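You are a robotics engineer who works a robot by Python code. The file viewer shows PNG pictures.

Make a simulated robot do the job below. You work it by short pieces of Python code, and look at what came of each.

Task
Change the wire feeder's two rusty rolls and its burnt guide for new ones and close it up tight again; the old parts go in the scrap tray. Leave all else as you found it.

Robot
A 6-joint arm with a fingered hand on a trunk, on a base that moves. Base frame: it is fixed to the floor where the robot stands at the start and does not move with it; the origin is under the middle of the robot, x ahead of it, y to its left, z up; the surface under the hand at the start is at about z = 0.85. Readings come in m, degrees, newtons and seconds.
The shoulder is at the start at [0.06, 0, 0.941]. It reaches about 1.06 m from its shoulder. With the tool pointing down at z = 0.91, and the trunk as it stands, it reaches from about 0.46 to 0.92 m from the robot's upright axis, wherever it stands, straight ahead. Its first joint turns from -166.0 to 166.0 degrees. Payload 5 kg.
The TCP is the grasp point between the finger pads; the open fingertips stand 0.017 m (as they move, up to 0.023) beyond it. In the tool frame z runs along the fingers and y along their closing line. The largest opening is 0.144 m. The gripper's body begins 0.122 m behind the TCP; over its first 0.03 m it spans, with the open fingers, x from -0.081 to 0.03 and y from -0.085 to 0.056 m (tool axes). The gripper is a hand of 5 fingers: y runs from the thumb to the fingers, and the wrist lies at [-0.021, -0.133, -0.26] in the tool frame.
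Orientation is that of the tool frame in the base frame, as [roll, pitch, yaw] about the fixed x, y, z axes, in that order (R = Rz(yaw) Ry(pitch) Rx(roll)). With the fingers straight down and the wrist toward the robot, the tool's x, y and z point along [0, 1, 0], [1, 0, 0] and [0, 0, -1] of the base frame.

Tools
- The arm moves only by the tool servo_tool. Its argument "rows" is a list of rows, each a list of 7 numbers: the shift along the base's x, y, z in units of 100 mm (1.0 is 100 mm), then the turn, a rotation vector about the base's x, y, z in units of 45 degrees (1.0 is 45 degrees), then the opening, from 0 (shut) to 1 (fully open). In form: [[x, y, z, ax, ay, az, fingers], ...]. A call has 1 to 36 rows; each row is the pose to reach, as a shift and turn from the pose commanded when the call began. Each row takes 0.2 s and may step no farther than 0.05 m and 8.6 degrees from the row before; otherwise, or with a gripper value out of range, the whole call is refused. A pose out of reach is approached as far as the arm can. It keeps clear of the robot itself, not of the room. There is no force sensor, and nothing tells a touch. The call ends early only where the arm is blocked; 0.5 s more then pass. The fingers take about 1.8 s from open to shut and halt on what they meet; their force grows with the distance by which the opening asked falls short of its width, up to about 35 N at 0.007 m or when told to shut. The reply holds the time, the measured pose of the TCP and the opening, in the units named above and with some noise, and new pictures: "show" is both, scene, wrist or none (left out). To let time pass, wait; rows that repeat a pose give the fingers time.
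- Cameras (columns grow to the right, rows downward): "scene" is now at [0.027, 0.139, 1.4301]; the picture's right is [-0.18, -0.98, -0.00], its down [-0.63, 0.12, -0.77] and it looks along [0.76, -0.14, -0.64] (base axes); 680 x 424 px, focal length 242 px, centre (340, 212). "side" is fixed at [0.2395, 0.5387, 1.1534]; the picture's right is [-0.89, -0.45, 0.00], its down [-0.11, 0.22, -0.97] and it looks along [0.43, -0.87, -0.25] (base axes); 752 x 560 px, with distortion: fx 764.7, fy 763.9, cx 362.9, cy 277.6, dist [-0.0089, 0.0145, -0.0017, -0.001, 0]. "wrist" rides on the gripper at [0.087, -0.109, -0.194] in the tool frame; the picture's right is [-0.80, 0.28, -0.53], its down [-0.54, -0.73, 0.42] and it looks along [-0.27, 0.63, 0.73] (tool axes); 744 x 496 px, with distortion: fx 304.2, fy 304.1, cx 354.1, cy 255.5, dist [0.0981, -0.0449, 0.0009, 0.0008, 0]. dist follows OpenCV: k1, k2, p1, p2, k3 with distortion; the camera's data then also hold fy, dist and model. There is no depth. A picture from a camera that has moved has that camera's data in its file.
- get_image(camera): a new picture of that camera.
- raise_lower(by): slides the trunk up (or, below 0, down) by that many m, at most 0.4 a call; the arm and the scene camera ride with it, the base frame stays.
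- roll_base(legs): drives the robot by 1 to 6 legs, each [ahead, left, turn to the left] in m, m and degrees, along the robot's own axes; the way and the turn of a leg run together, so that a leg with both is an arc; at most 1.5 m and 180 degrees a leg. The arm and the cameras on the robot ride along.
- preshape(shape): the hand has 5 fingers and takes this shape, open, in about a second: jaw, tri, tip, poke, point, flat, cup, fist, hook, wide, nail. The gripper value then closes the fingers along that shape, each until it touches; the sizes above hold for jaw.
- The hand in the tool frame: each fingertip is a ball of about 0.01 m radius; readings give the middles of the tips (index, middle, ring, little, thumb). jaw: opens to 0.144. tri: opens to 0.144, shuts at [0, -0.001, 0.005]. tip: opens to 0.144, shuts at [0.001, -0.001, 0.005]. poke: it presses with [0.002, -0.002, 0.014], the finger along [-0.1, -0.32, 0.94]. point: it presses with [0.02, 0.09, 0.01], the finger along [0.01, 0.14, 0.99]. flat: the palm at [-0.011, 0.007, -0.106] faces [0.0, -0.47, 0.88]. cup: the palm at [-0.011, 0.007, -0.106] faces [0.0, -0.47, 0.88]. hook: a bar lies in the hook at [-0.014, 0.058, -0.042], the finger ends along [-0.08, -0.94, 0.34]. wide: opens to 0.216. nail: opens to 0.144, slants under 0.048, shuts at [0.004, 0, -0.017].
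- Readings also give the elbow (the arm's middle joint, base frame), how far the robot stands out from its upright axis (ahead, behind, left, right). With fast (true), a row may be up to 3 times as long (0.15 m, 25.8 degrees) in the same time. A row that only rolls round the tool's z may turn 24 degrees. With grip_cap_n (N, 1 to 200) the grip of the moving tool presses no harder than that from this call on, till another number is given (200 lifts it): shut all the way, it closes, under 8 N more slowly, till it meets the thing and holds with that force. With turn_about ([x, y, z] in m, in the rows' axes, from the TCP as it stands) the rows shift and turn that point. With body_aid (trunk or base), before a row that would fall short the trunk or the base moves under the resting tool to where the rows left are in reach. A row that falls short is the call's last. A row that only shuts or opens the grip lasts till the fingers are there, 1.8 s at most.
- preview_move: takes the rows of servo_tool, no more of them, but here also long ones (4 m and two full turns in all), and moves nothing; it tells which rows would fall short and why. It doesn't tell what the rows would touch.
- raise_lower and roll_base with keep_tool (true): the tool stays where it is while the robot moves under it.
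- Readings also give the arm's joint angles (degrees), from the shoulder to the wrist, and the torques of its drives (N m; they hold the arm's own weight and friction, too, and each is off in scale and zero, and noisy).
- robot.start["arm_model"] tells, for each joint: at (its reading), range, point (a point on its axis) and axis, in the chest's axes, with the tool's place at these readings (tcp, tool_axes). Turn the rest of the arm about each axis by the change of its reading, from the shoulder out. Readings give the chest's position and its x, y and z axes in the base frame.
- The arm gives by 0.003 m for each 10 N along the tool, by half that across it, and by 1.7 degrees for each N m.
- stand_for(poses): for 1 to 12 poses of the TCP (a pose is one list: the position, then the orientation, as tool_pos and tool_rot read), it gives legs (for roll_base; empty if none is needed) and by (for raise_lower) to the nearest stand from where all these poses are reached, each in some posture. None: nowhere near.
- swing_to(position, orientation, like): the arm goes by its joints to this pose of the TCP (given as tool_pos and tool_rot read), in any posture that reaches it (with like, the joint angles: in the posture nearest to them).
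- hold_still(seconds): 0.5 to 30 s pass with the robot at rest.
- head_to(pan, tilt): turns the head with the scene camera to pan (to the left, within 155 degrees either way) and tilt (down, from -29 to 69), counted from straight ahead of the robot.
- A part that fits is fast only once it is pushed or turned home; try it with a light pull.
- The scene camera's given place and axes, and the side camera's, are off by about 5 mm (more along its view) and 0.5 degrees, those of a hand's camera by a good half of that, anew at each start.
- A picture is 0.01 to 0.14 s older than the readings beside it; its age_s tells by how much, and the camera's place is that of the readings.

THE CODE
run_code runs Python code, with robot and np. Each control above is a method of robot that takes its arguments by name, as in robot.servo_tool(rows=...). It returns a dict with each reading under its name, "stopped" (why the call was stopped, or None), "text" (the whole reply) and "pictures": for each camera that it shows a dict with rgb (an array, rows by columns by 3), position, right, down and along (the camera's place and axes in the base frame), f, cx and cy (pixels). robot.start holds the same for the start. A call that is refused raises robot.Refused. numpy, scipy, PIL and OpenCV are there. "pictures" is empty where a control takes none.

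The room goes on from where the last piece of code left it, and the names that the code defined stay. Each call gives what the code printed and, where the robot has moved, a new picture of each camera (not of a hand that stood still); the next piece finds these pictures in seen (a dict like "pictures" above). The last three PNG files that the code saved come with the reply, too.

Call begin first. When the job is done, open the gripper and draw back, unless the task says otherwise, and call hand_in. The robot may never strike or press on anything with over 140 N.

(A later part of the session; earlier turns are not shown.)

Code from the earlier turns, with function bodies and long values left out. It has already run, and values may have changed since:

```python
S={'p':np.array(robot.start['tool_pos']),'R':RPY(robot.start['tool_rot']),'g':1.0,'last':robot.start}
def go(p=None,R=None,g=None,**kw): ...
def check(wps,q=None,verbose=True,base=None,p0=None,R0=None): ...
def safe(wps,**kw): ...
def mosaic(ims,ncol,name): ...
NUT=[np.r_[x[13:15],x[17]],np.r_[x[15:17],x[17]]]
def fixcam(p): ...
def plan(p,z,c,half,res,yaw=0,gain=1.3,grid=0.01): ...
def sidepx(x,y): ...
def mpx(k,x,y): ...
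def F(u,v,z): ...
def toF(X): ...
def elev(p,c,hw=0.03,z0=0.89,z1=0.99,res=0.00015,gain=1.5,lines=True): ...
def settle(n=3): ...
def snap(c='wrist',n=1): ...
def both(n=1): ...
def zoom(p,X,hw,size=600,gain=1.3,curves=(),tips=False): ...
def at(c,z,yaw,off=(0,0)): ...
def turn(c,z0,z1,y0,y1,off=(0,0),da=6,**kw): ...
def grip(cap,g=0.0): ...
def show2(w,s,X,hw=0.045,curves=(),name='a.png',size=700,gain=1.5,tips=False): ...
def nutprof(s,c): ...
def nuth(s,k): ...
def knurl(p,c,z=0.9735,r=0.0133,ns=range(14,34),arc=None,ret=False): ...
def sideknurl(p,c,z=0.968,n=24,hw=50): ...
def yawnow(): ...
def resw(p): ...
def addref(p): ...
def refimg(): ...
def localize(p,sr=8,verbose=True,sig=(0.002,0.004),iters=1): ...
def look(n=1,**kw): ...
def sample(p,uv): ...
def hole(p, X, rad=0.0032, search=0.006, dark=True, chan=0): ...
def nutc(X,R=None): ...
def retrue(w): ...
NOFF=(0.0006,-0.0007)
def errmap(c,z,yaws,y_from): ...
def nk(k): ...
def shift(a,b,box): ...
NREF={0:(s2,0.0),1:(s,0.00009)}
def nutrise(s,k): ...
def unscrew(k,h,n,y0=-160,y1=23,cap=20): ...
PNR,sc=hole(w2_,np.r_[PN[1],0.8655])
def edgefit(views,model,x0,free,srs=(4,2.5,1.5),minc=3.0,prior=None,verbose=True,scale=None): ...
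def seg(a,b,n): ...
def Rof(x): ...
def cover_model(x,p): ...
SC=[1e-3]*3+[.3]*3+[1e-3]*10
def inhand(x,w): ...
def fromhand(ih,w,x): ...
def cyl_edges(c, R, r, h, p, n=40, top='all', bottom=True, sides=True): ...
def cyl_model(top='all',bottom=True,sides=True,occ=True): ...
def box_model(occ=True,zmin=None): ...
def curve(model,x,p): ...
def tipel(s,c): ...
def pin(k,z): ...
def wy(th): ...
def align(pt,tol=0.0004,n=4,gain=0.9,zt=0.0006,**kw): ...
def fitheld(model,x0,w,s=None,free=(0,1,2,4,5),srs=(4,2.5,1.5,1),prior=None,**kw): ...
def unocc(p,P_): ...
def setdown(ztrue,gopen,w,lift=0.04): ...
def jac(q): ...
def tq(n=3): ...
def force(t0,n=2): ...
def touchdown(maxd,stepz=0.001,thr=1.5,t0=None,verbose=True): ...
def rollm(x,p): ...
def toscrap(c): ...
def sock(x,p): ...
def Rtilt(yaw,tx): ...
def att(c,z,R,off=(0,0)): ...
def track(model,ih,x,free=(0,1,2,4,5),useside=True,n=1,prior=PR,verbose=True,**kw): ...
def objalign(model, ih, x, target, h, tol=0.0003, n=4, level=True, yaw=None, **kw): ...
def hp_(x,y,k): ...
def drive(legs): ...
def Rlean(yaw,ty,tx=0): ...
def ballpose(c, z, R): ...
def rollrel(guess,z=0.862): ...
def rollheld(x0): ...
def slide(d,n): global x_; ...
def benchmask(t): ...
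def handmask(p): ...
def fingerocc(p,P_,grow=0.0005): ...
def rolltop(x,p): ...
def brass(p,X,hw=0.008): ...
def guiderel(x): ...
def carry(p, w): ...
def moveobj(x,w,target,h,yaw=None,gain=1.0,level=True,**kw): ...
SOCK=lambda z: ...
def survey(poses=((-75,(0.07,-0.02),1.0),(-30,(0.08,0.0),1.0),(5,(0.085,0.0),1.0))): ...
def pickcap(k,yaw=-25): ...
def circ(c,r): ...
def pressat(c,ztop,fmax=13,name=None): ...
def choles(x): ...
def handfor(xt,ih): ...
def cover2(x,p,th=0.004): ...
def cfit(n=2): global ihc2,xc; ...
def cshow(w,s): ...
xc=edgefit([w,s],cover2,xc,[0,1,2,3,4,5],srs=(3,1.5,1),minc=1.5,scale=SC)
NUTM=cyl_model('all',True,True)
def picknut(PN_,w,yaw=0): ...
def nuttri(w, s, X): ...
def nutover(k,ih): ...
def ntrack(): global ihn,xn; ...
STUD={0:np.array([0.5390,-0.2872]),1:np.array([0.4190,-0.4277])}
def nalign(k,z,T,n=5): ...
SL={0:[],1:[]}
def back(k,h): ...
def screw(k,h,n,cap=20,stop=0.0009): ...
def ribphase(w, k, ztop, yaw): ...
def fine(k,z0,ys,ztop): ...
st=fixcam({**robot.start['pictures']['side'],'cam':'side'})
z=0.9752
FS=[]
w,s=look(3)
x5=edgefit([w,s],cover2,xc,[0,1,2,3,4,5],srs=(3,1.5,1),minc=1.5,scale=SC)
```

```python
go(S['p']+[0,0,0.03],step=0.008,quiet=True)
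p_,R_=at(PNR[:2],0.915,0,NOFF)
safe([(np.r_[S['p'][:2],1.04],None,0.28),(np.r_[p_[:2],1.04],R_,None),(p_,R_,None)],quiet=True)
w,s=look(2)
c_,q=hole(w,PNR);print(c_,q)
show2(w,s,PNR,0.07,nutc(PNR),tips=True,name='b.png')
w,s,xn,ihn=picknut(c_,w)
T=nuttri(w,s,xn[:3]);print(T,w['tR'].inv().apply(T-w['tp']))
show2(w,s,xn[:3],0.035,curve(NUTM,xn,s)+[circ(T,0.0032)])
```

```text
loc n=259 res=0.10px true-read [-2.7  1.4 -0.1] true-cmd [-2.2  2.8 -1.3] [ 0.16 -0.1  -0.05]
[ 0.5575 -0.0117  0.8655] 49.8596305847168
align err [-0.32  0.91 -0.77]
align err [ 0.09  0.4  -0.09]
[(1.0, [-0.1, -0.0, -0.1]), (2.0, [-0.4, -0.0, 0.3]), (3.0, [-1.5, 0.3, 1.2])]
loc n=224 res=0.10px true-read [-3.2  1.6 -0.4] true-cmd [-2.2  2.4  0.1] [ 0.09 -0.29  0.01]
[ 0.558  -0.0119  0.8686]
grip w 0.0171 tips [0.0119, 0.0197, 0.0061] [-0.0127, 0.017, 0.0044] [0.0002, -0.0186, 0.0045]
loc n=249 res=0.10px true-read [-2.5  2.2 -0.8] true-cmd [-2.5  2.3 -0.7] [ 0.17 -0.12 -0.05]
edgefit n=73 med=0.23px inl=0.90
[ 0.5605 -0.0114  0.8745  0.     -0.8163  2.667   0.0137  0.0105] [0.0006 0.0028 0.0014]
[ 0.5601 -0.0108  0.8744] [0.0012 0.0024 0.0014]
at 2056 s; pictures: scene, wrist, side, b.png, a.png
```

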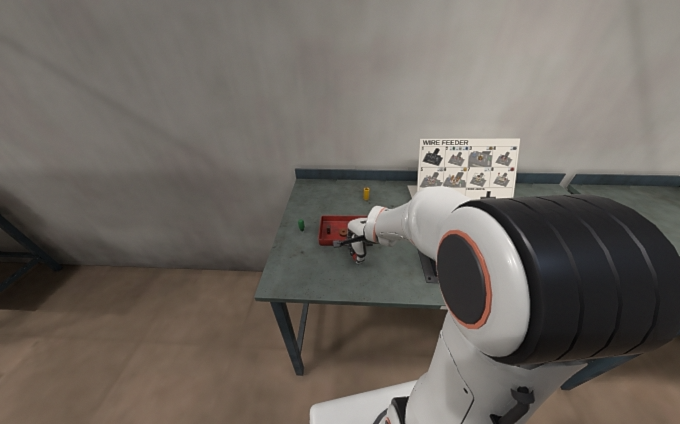

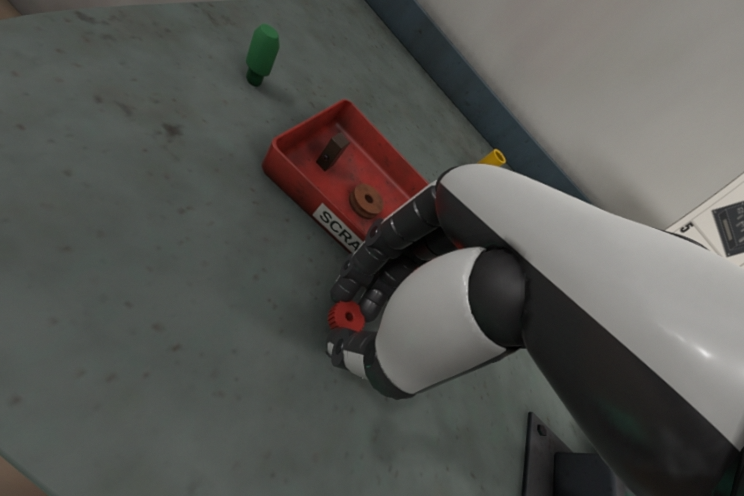

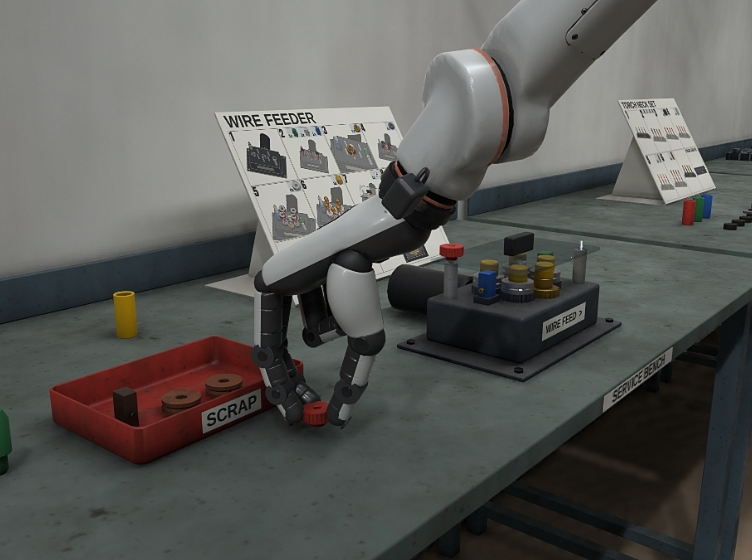

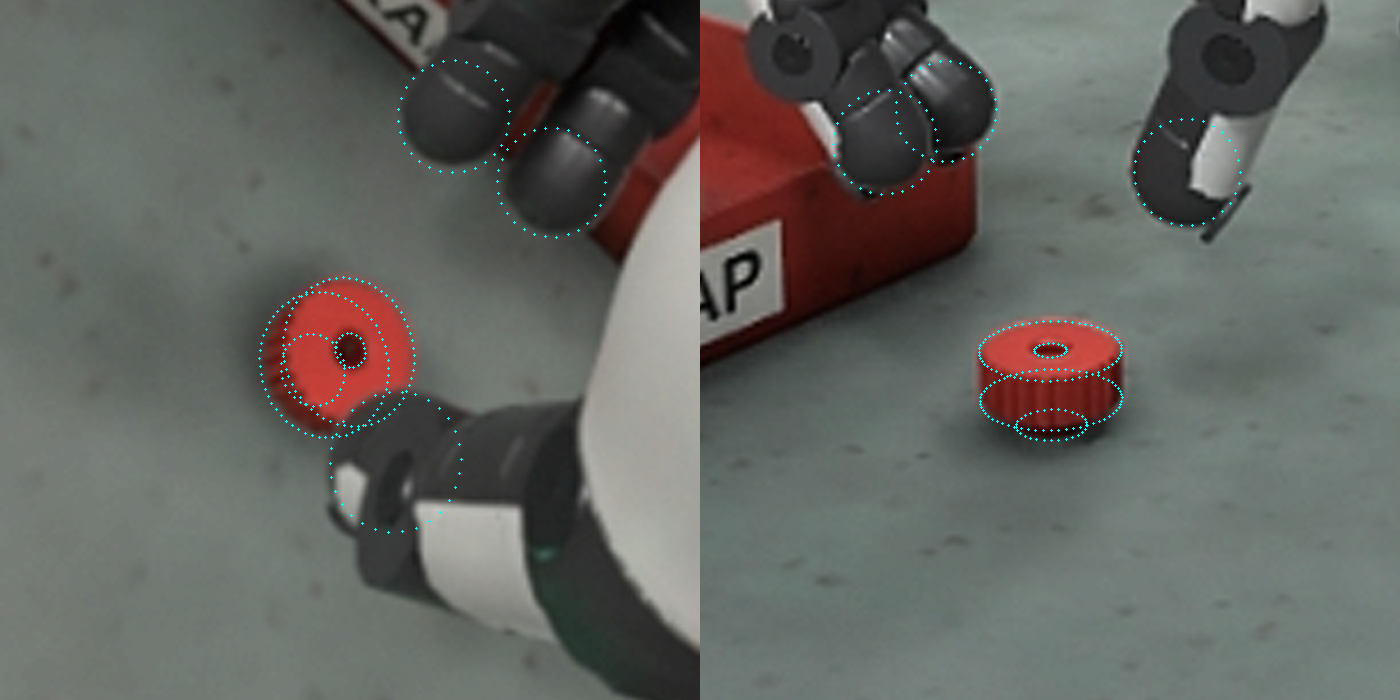

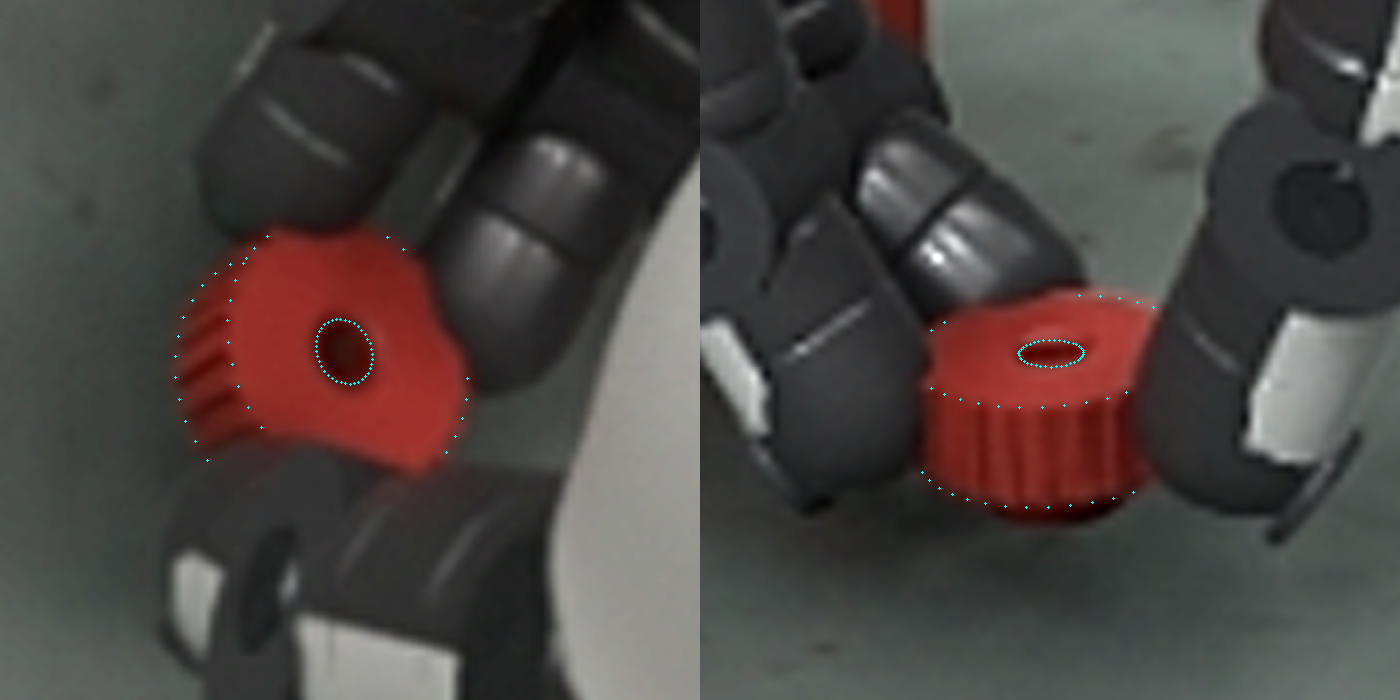

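```python
nutover(1,(np.array([0.0012,0.002,0]),))
w,s,T=ntrack()
w,s,T=nalign(1,0.9838,T)
show2(w,s,np.r_[NUT[1][:2],0.970],0.03,[circ(T,0.0032)[::2],circ(np.r_[STUD[1],0.965],0.003)[::2],circ(T-[0,0,0.016],0.0065)]+curve(NUTM,xn,s))
```

```text
fit [ 0.4203 -0.4297  0.9986  1.0182  1.9595] bore [ 0.4194 -0.4294  0.9994] inhand [0.46 1.49 0.97]
fit [ 0.4202 -0.428   0.9822  1.3972  1.3789] bore [ 0.419  -0.4276  0.9832] inhand [0.47 1.48 0.84]
at 2065 s; pictures: scene, wrist, side, a.png
```

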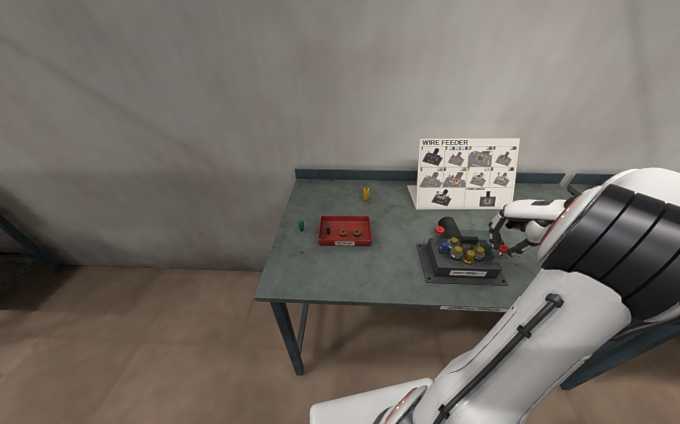

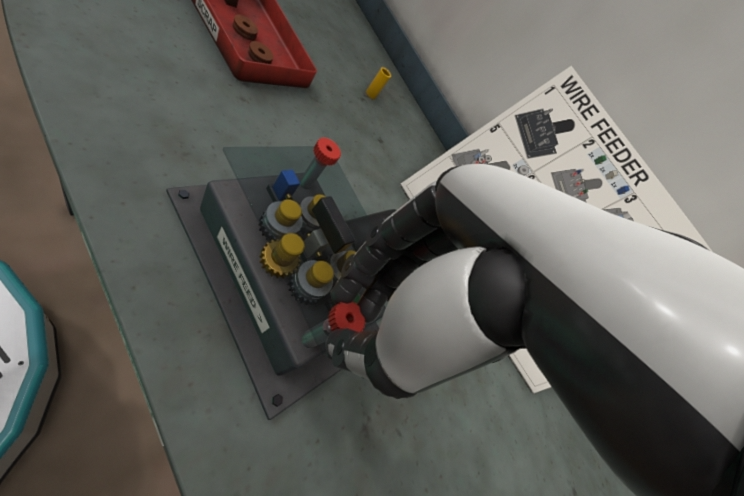

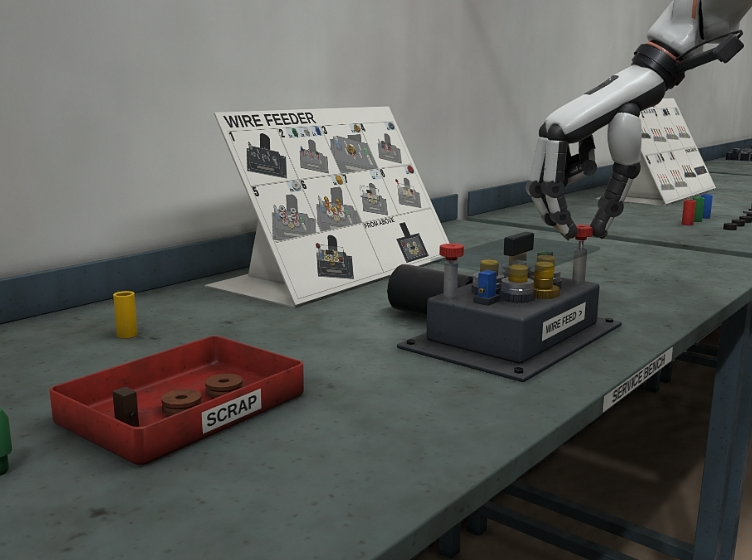

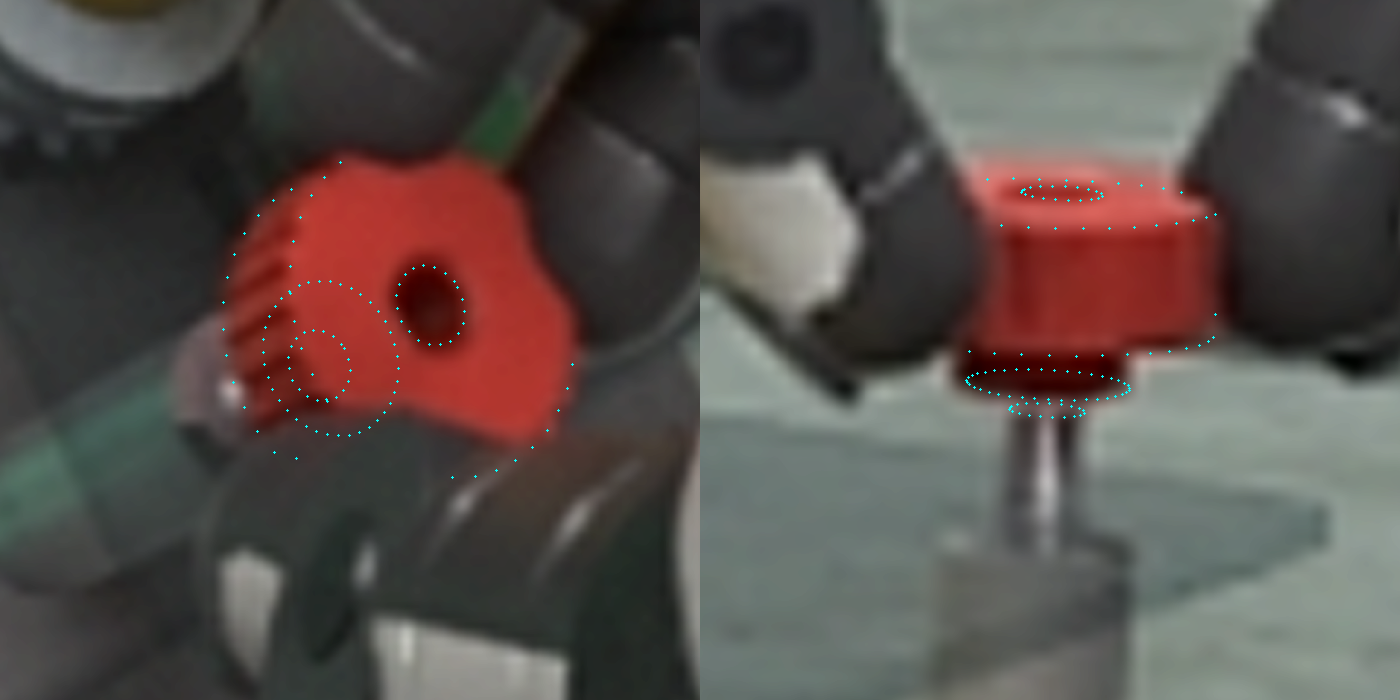

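```python
t0=tq(3);d,f=touchdown(0.008,0.001,2.5,t0)
w,s,T=ntrack();print('rise',nutrise(s,1),S['p'],w['tp'])
show2(w,s,np.r_[NUT[1][:2],0.970],0.03,[circ(T,0.0032)[::2],circ(T-[0,0,0.016],0.0065)])
print(S['p']+S['R'].apply([0.0005,0.0015,0]),nk(1))
```

```text
[(1.0, [0.1, -0.0, -0.1]), (2.0, [0.3, -0.1, -0.4]), (3.0, [-0.4, -0.4, -0.1]), (4.0, [-1.8, -0.4, 0.0]), (5.0, [-2.0, -0.8, 1.4]), (6.0, [-2.5, -0.8, 2.1]), (7.0, [-2.6, -0.6, 3.9])]
fit [ 0.4193 -0.4276  0.9778  0.817   1.1942] bore [ 0.4176 -0.4274  0.9785] inhand [1.12 0.3  0.5 ]
rise 0.005265 [ 0.4173 -0.428   0.9774] [ 0.4177 -0.4286  0.979 ]
[ 0.4185 -0.427   0.9774] [ 0.4183 -0.4274  0.9726]
at 2073 s; pictures: scene, wrist, side, a.png
```

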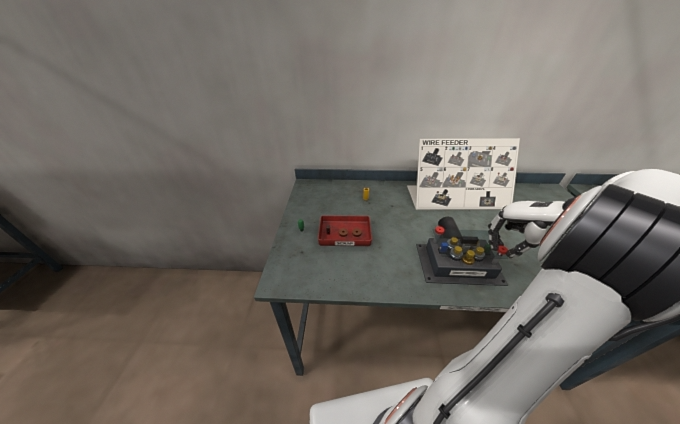

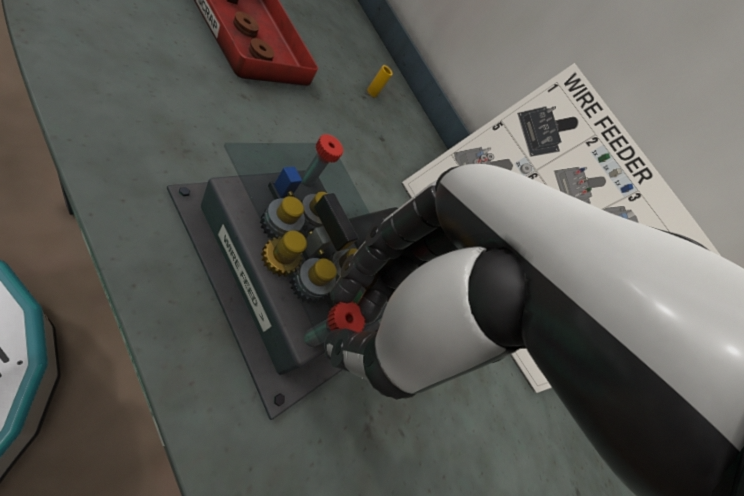

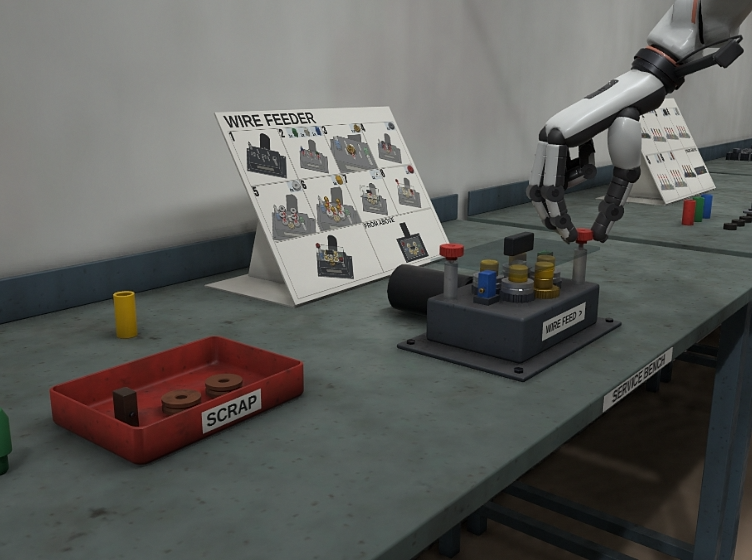

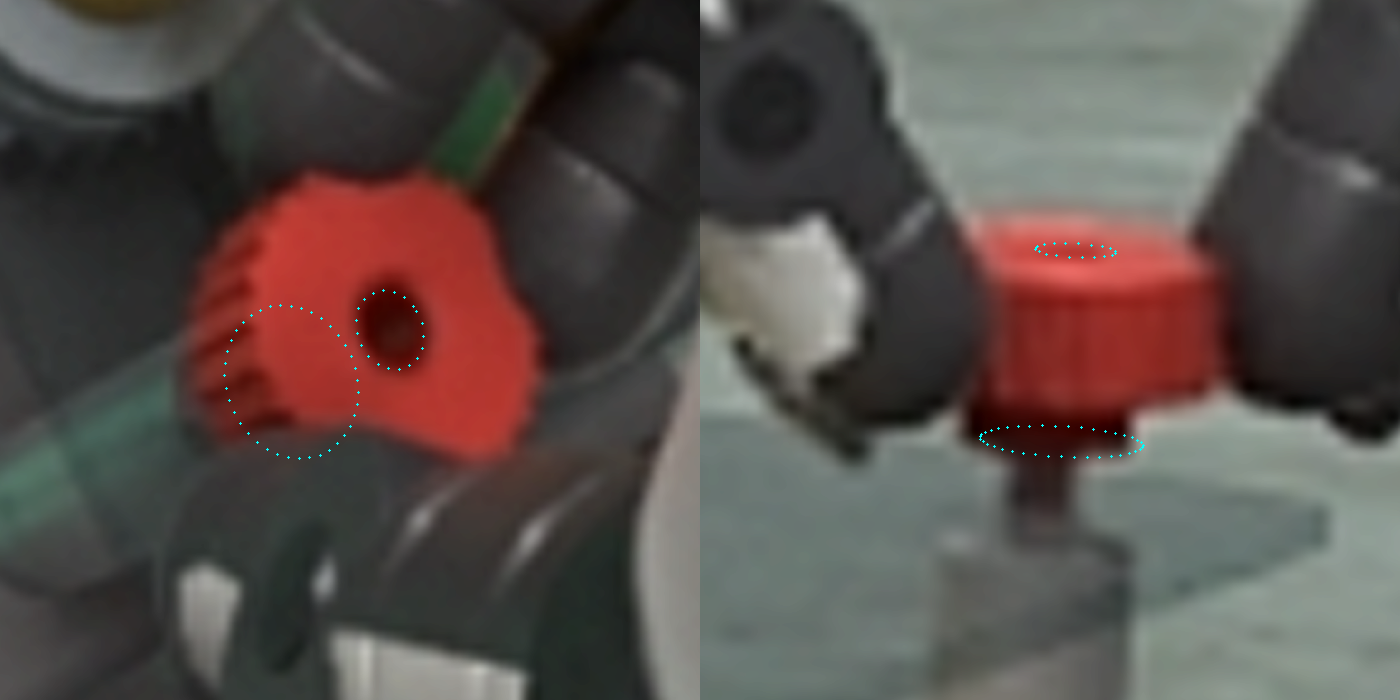

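```python
offn=(0.0007,0.0011)
z=S['p'][2]+0.0005
assert check([(*at(nk(1),z,y,offn),None) for y in range(23,-161,-20)],verbose=False)
turn(nk(1),z,z-0.0005,23,-160,offn,quiet=True);S['yaw']=-160
settle(2);t1=tq(2);go(S['p']+[0,0,0.003],step=0.0015,quiet=True);print('pull',force(t1));w,s=look(2);print(w['tp'],S['p'],nutrise(s,1))
show2(w,s,np.r_[NUT[1][:2],0.970],0.03)
go(S['p']-[0,0,0.002],quiet=True)
```

```text
pull [ 0.1 -0.  -4.8]
loc n=122 res=0.09px true-read [ 0.5 -3.   0. ] true-cmd [ 1.9 -0.7 -1.2] [0.06 0.08 0.13]
[ 0.421  -0.427   0.9792] [ 0.4191 -0.4264  0.9804] 0.00384
at 2083 s; pictures: scene, wrist, side, a.png
```

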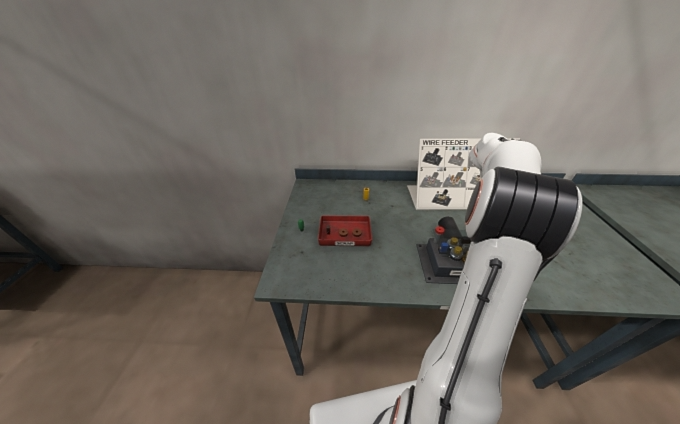

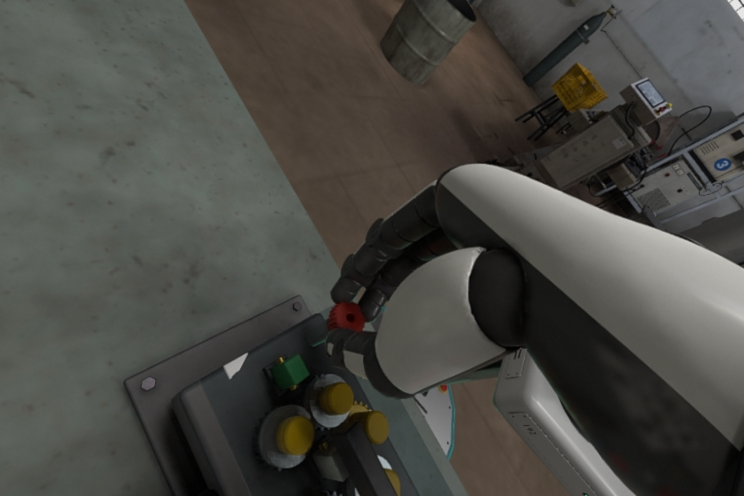

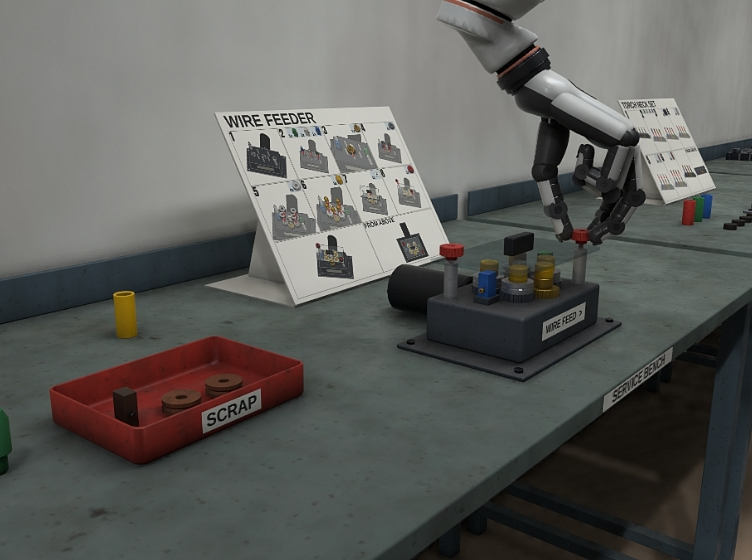

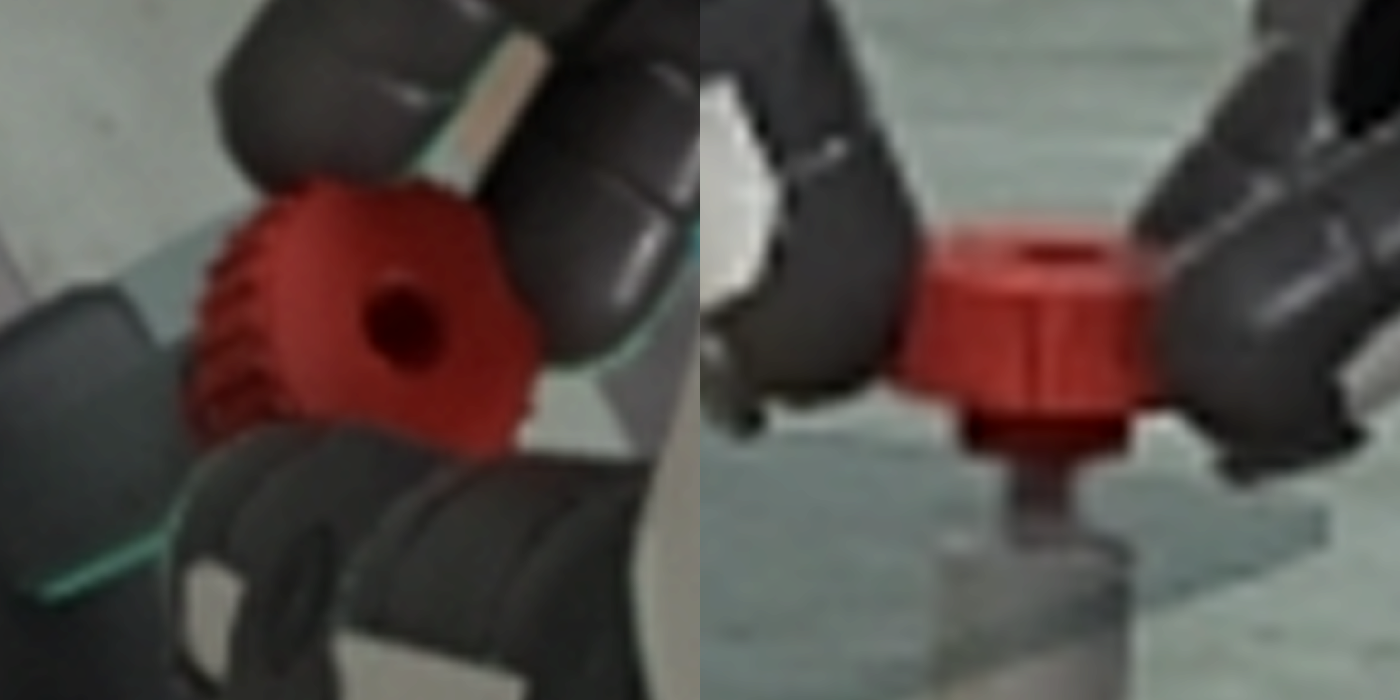

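```python
h,w,s=back(1,0.0044)
def screw(k,h,n,cap=20,stop=0.0009,hb=0.0):
    for i in range(n):
        z=0.9752+h-hb
        go(*at(nk(k),z,23,NOFF),quiet=True);go(g=0,quiet=True,grip_cap_n=cap);settle(2)
        turn(nk(k),z,z-0.0005,23,-160,NOFF,quiet=True);S['yaw']=-160
        hn,w,s=back(k,h-hb-0.0005)
        if h-hn<0.00015 or hn<stop:return hn,w,s
        h=hn
    return h,w,s
h,w,s=screw(1,h,4,hb=0.0004)
show2(w,s,np.r_[NUT[1][:2],0.968],0.03)
```

```text
rise 4.64
rise 4.19
rise 3.71
rise 3.36
rise 2.74
at 2191 s; pictures: scene, wrist, side, a.png
```

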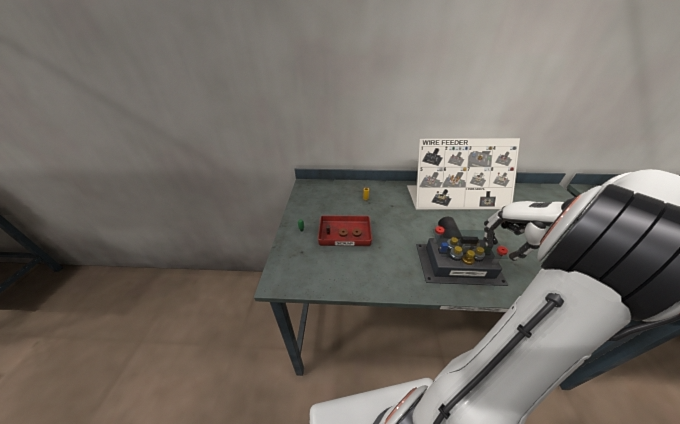

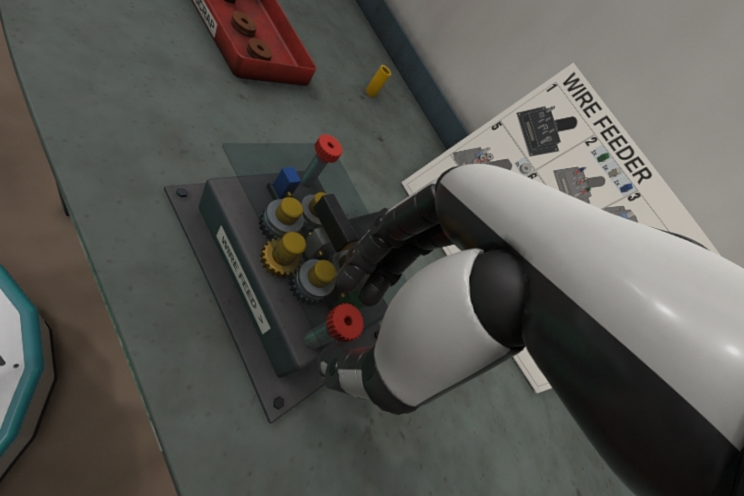

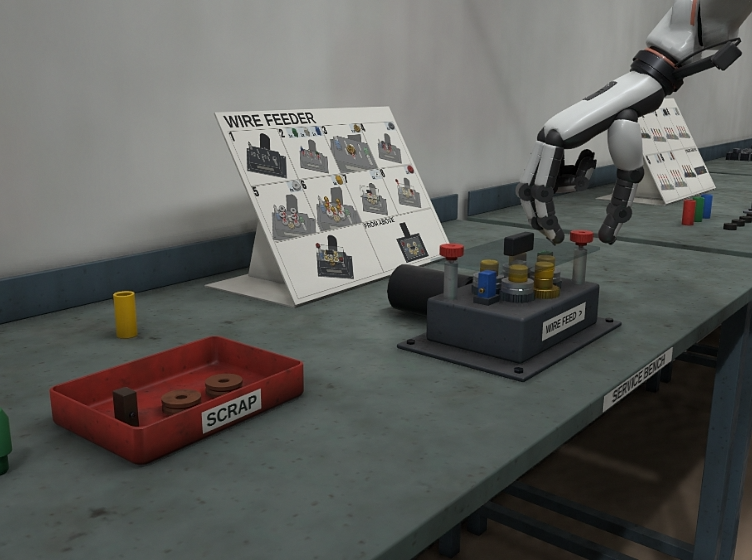

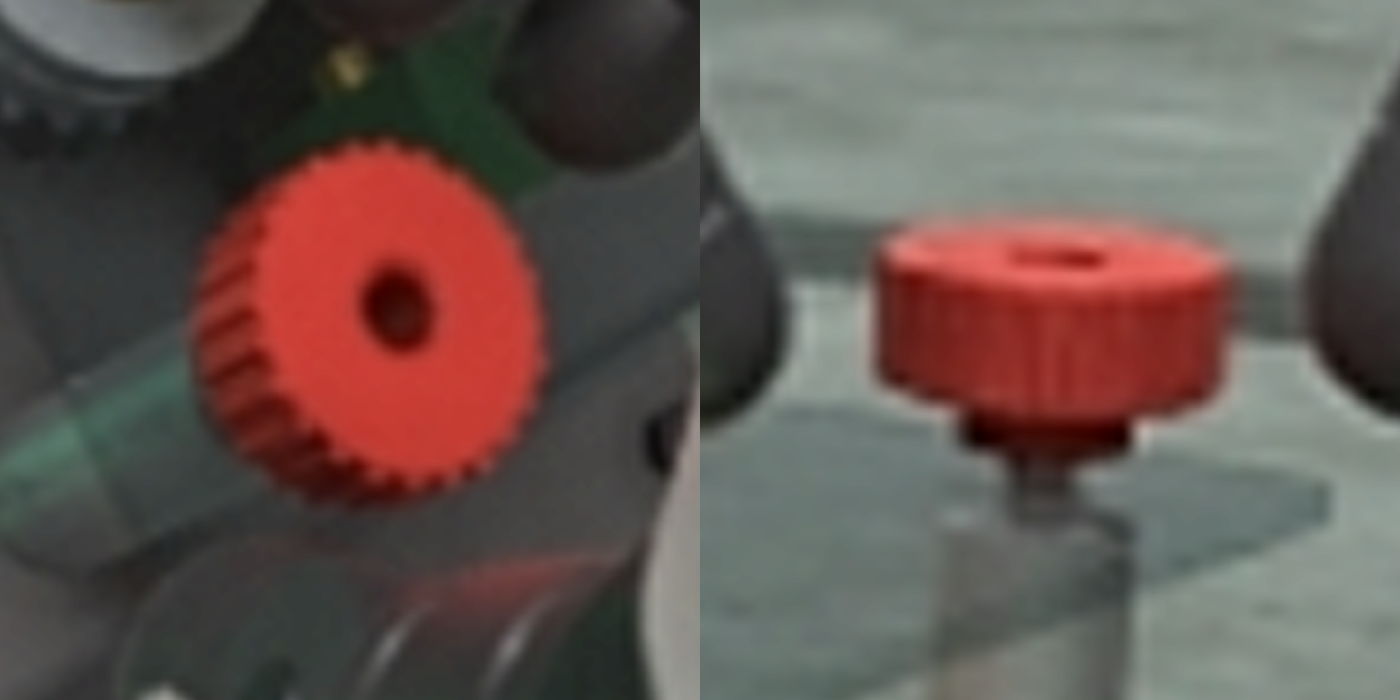

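```python
h,w,s=screw(1,h,4,hb=0.0004,stop=0.0008)
show2(w,s,np.r_[NUT[1][:2],0.968],0.03)
```

```text
rise 2.31
rise 1.77
rise 1.17
rise 0.49
at 2286 s; pictures: scene, wrist, side, a.png
```

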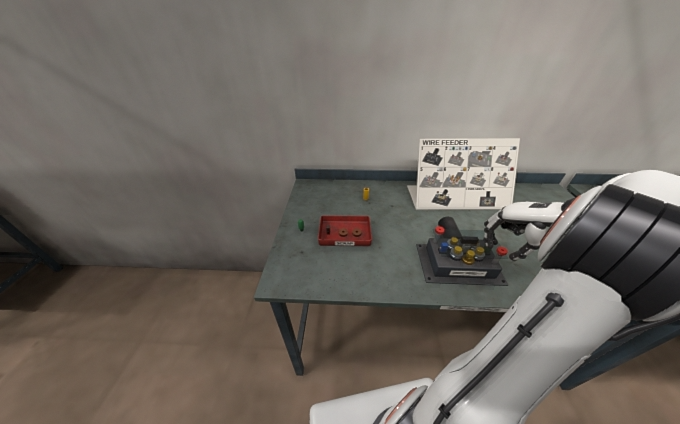

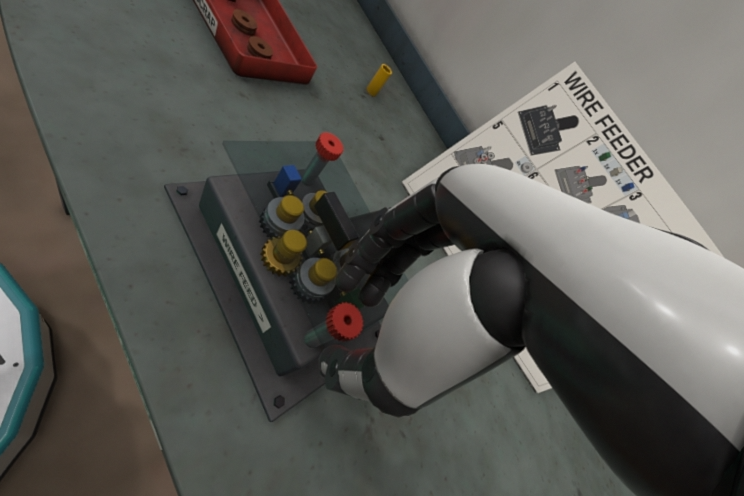

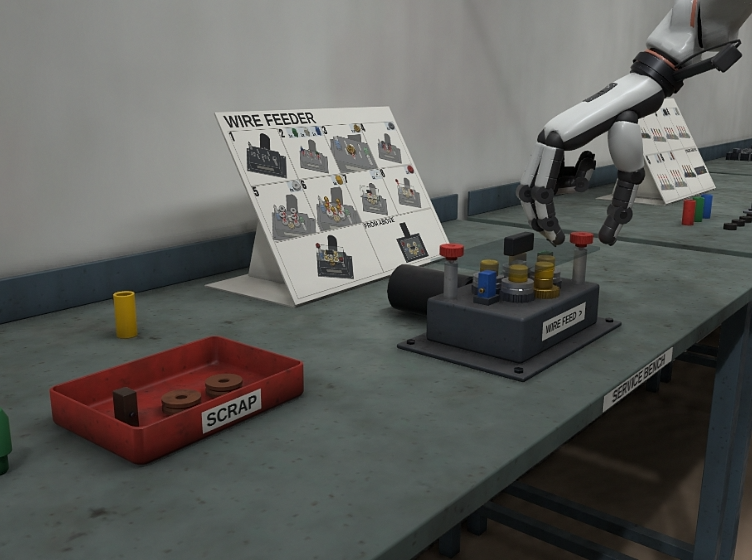

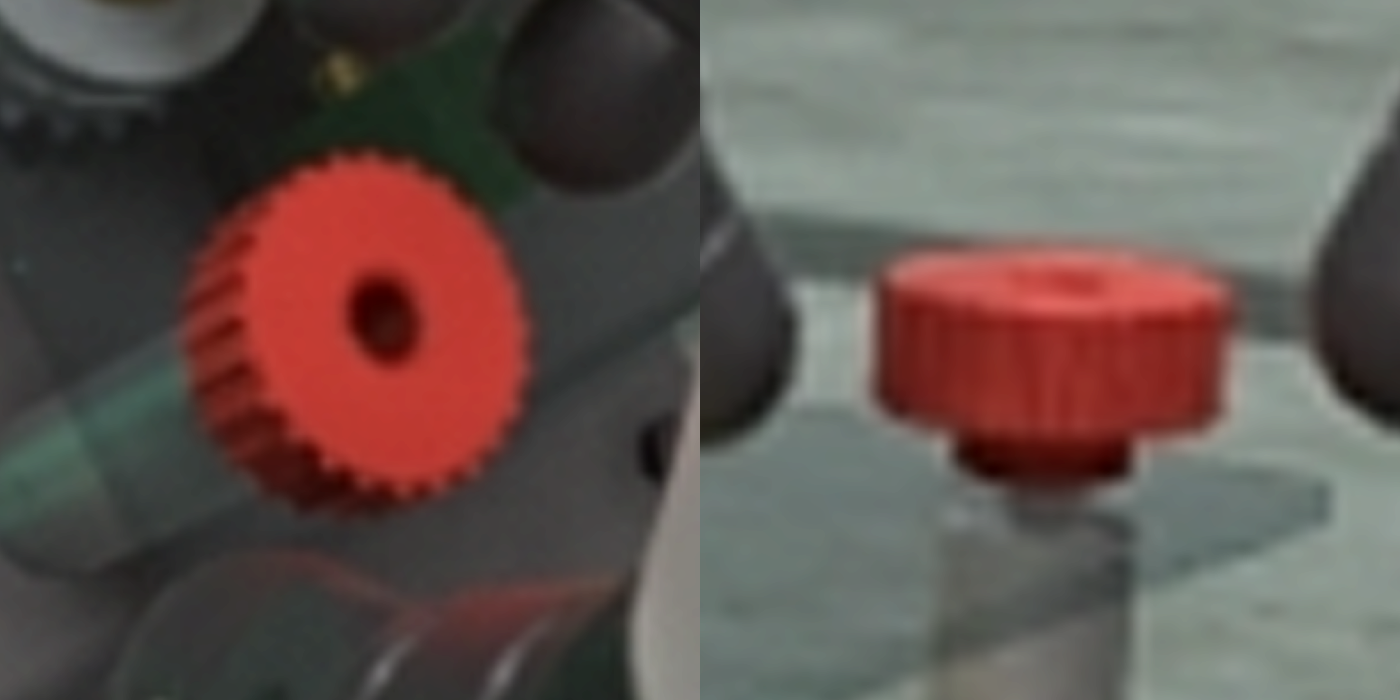

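```python
z=0.9752
def finestroke(k,ys,cap=20,z=0.9752):
    global FS
    go(*at(nk(k),z,23,NOFF),quiet=True);go(g=0,quiet=True,grip_cap_n=cap);settle(2)
    FS=[];fine(k,z,ys,0.973)
    mosaic([zoom(w_,T_,0.022,220,1.8) for y,w_,T_ in FS],9,'a.png')
    h,w,s=back(k,0.0);print(sideknurl(s,NUT[k]));return h,w,s
h,w,s=finestroke(1,list(range(23,-98,-10)),z=0.9754)
h,w,s=finestroke(1,list(range(23,-38,-5)))
```

```text
23 J7 0.14 yaw read 22.8 rib 2.34 0.8 tips [ 12.6  16.  -12.8  14.5   0.  -22.7]
13 J7 0.15 yaw read 13.0 rib 2.18 1.1 tips [ 11.6  15.2 -13.3  14.2  -0.7 -22.5]
3 J7 0.22 yaw read 3.3 rib 2.24 1.2 tips [ 13.4  16.  -13.2  13.9   0.2 -22.5]
-7 J7 0.27 yaw read -6.9 rib 1.77 1.8 tips [ 12.4  16.4 -12.1  13.7   0.3 -22.1]
-17 J7 0.32 yaw read -17.0 rib 1.46 1.9 tips [ 12.4  16.4 -12.1  13.7   0.3 -22.1]
-27 J7 0.33 yaw read -27.0 rib 1.3 2.3 tips [ 13.4  16.5 -12.1  13.7   0.3 -22.1]
-37 J7 0.41 yaw read -36.9 rib 0.89 1.6 tips [ 13.4  16.5 -12.1  13.7   0.3 -22.1]
-47 J7 0.30 yaw read -47.1 rib 0.74 2.3 tips [ 13.4  16.5 -12.1  13.7   0.3 -22.1]
-57 J7 0.39 yaw read -56.9 rib 0.57 1.6 tips [ 13.3  16.1 -11.6  14.4   0.9 -21.6]
-67 J7 0.32 yaw read -66.9 rib 0.29 14.3 tips [ 13.3  16.1 -11.9  13.4   0.9 -21.6]
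-77 J7 0.38 yaw read -77.0 rib 0.25 2.8 tips [ 13.3  16.1 -12.   13.8   0.5 -21.8]
-87 J7 0.33 yaw read -86.8 rib 0.26 2.7 tips [ 13.3  16.1 -12.   13.8   0.5 -21.8]
-97 J7 0.32 yaw read -97.1 rib 0.76 14.1 tips [ 13.3  16.1 -12.   13.8   0.5 -21.8]
rise 0.17
(np.float64(1.17), 11.7)
23 J7 0.17 yaw read 23.0 rib 2.36 1.9 tips [ 12.6  16.  -11.3  15.1   0.2 -22.2]
18 J7 0.12 yaw read 18.1 rib 2.34 3.0 tips [ 13.2  16.  -12.9  15.6   0.2 -22.2]
13 J7 0.11 yaw read 12.9 rib 2.32 2.6 tips [ 12.2  16.2 -12.2  15.7  -0.8 -22.5]
8 J7 0.12 yaw read 8.0 rib 2.23 1.1 tips [ 12.2  16.2 -12.2  15.7  -0.4 -21.9]
3 J7 0.21 yaw read 3.0 rib 2.07 0.7 tips [ 12.2  16.2 -12.2  15.7  -0.4 -21.9]
-2 J7 0.17 yaw read -1.9 rib 2.05 1.5 tips [ 12.2  16.2 -12.2  15.7  -0.4 -21.9]
-7 J7 0.11 yaw read -6.7 rib 1.83 3.2 tips [ 12.2  16.2 -12.2  15.7  -0.5 -22. ]
-12 J7 0.14 yaw read -11.7 rib 1.76 4.1 tips [ 12.2  16.2 -12.2  15.7  -0.5 -22. ]
-17 J7 0.12 yaw read -17.0 rib 1.48 1.3 tips [ 12.2  16.2 -12.9  16.5  -0.2 -22.2]
-22 J7 0.22 yaw read -21.7 rib 1.33 4.8 tips [ 12.2  16.2 -12.9  16.5  -1.  -21.7]
-27 J7 0.20 yaw read -26.9 rib 1.25 2.7 tips [ 13.2  16.  -12.9  16.5  -1.  -21.2]
-32 J7 0.23 yaw read -32.1 rib 1.2 2.6 tips [ 13.2  16.  -12.9  16.5  -1.  -21.2]
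-37 J7 0.29 yaw read -36.7 rib 0.75 3.0 tips [ 13.2  16.  -12.9  16.5  -1.  -21.2]
rise 0.01
(np.float64(0.76), 14.8)
at 2356 s; pictures: scene, wrist, side, a.png
```

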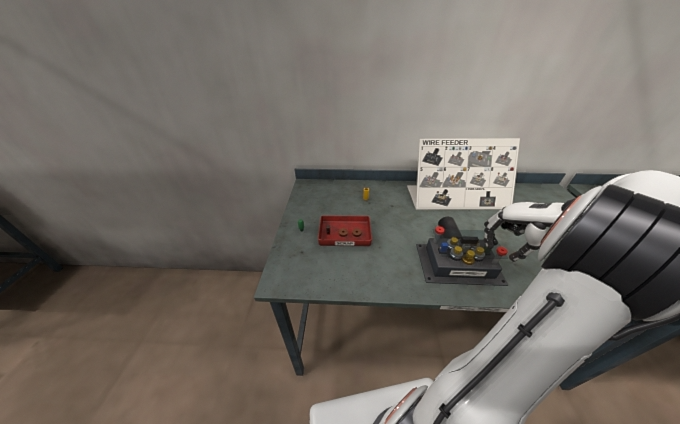

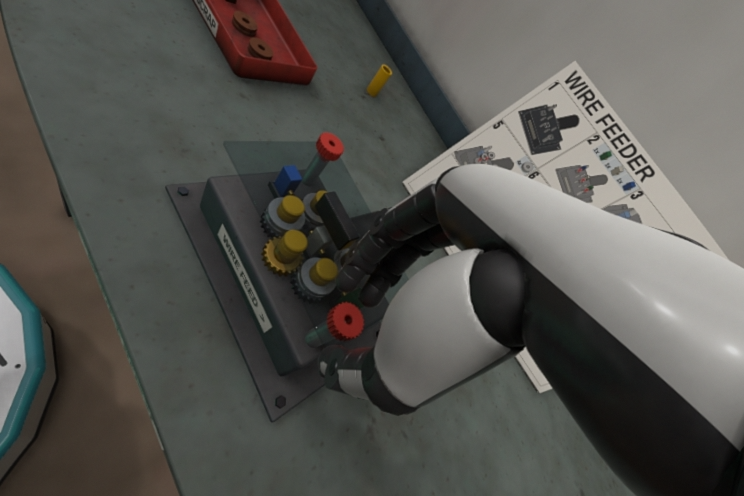

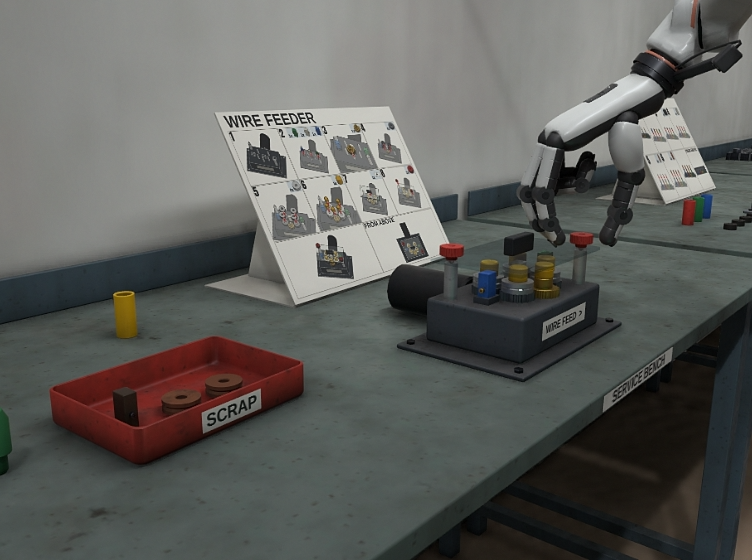

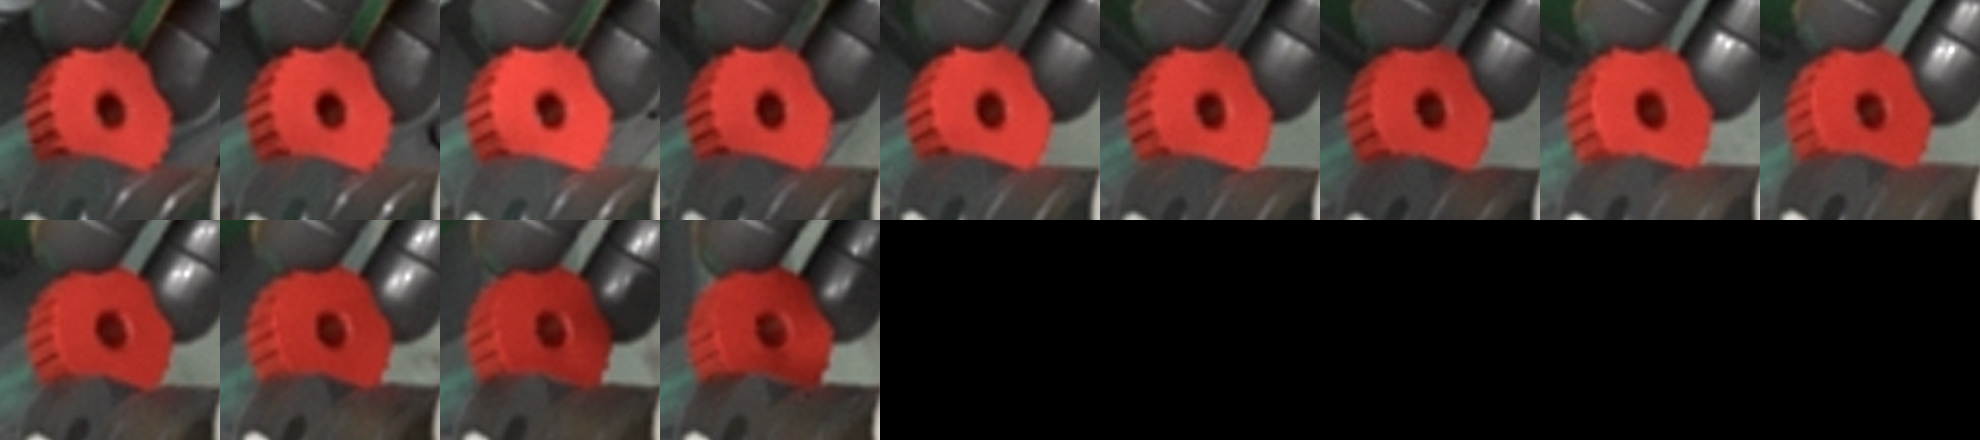

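```python
h,w,s=finestroke(1,list(range(23,-38,-4)))
```

```text
23 J7 0.11 yaw read 22.9 rib 2.34 2.3 tips [ 12.2  16.  -12.5  15.    0.2 -22.1]
19 J7 0.12 yaw read 19.2 rib 2.56 3.2 tips [ 11.7  16.3 -11.5  14.4   0.2 -22.1]
15 J7 0.14 yaw read 14.9 rib 2.14 6.1 tips [ 12.7  15.9 -12.3  15.2  -1.2 -22.3]
11 J7 0.14 yaw read 11.0 rib 2.15 5.9 tips [ 12.7  15.9 -12.3  15.2  -1.2 -22.3]
7 J7 0.18 yaw read 7.5 rib 2.12 5.5 tips [ 12.7  15.6 -12.3  15.2  -1.2 -22.3]
3 J7 0.14 yaw read 3.2 rib 2.13 6.1 tips [ 12.7  15.6 -12.3  15.2  -1.2 -22.3]
-1 J7 0.20 yaw read -0.9 rib 1.81 6.3 tips [ 12.3  15.9 -12.3  15.2  -1.2 -22.3]
-5 J7 0.29 yaw read -5.0 rib 1.71 6.9 tips [ 12.6  15.1 -13.2  15.5   0.3 -21.7]
-9 J7 0.34 yaw read -8.8 rib 1.67 6.2 tips [ 13.3  14.5 -13.2  15.5   0.3 -21.7]
-13 J7 0.29 yaw read -12.9 rib 1.74 7.1 tips [ 13.3  14.5 -13.2  15.5  -0.5 -21.6]
-17 J7 0.35 yaw read -16.9 rib 1.6 6.8 tips [ 13.3  14.5 -13.2  15.5  -0.5 -21.6]
-21 J7 0.38 yaw read -20.7 rib 1.35 7.3 tips [ 13.3  14.5 -13.2  15.5  -0.3 -22.2]
-25 J7 0.38 yaw read -24.6 rib 1.1 7.9 tips [ 13.6  15.1 -13.2  15.5  -1.4 -22.2]
-29 J7 0.43 yaw read -28.7 rib 0.96 8.5 tips [ 13.6  15.1 -13.2  15.5  -1.4 -22.2]
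-33 J7 0.36 yaw read -32.6 rib 0.76 9.5 tips [ 12.7  16.4 -13.2  15.5  -1.4 -22.2]
-37 J7 0.43 yaw read -36.7 rib 0.57 9.1 tips [ 12.7  16.4 -13.2  15.5  -1.4 -22.2]
rise -0.11
(np.float64(2.17), 6.1)
at 2392 s; pictures: scene, wrist, side, a.png
```

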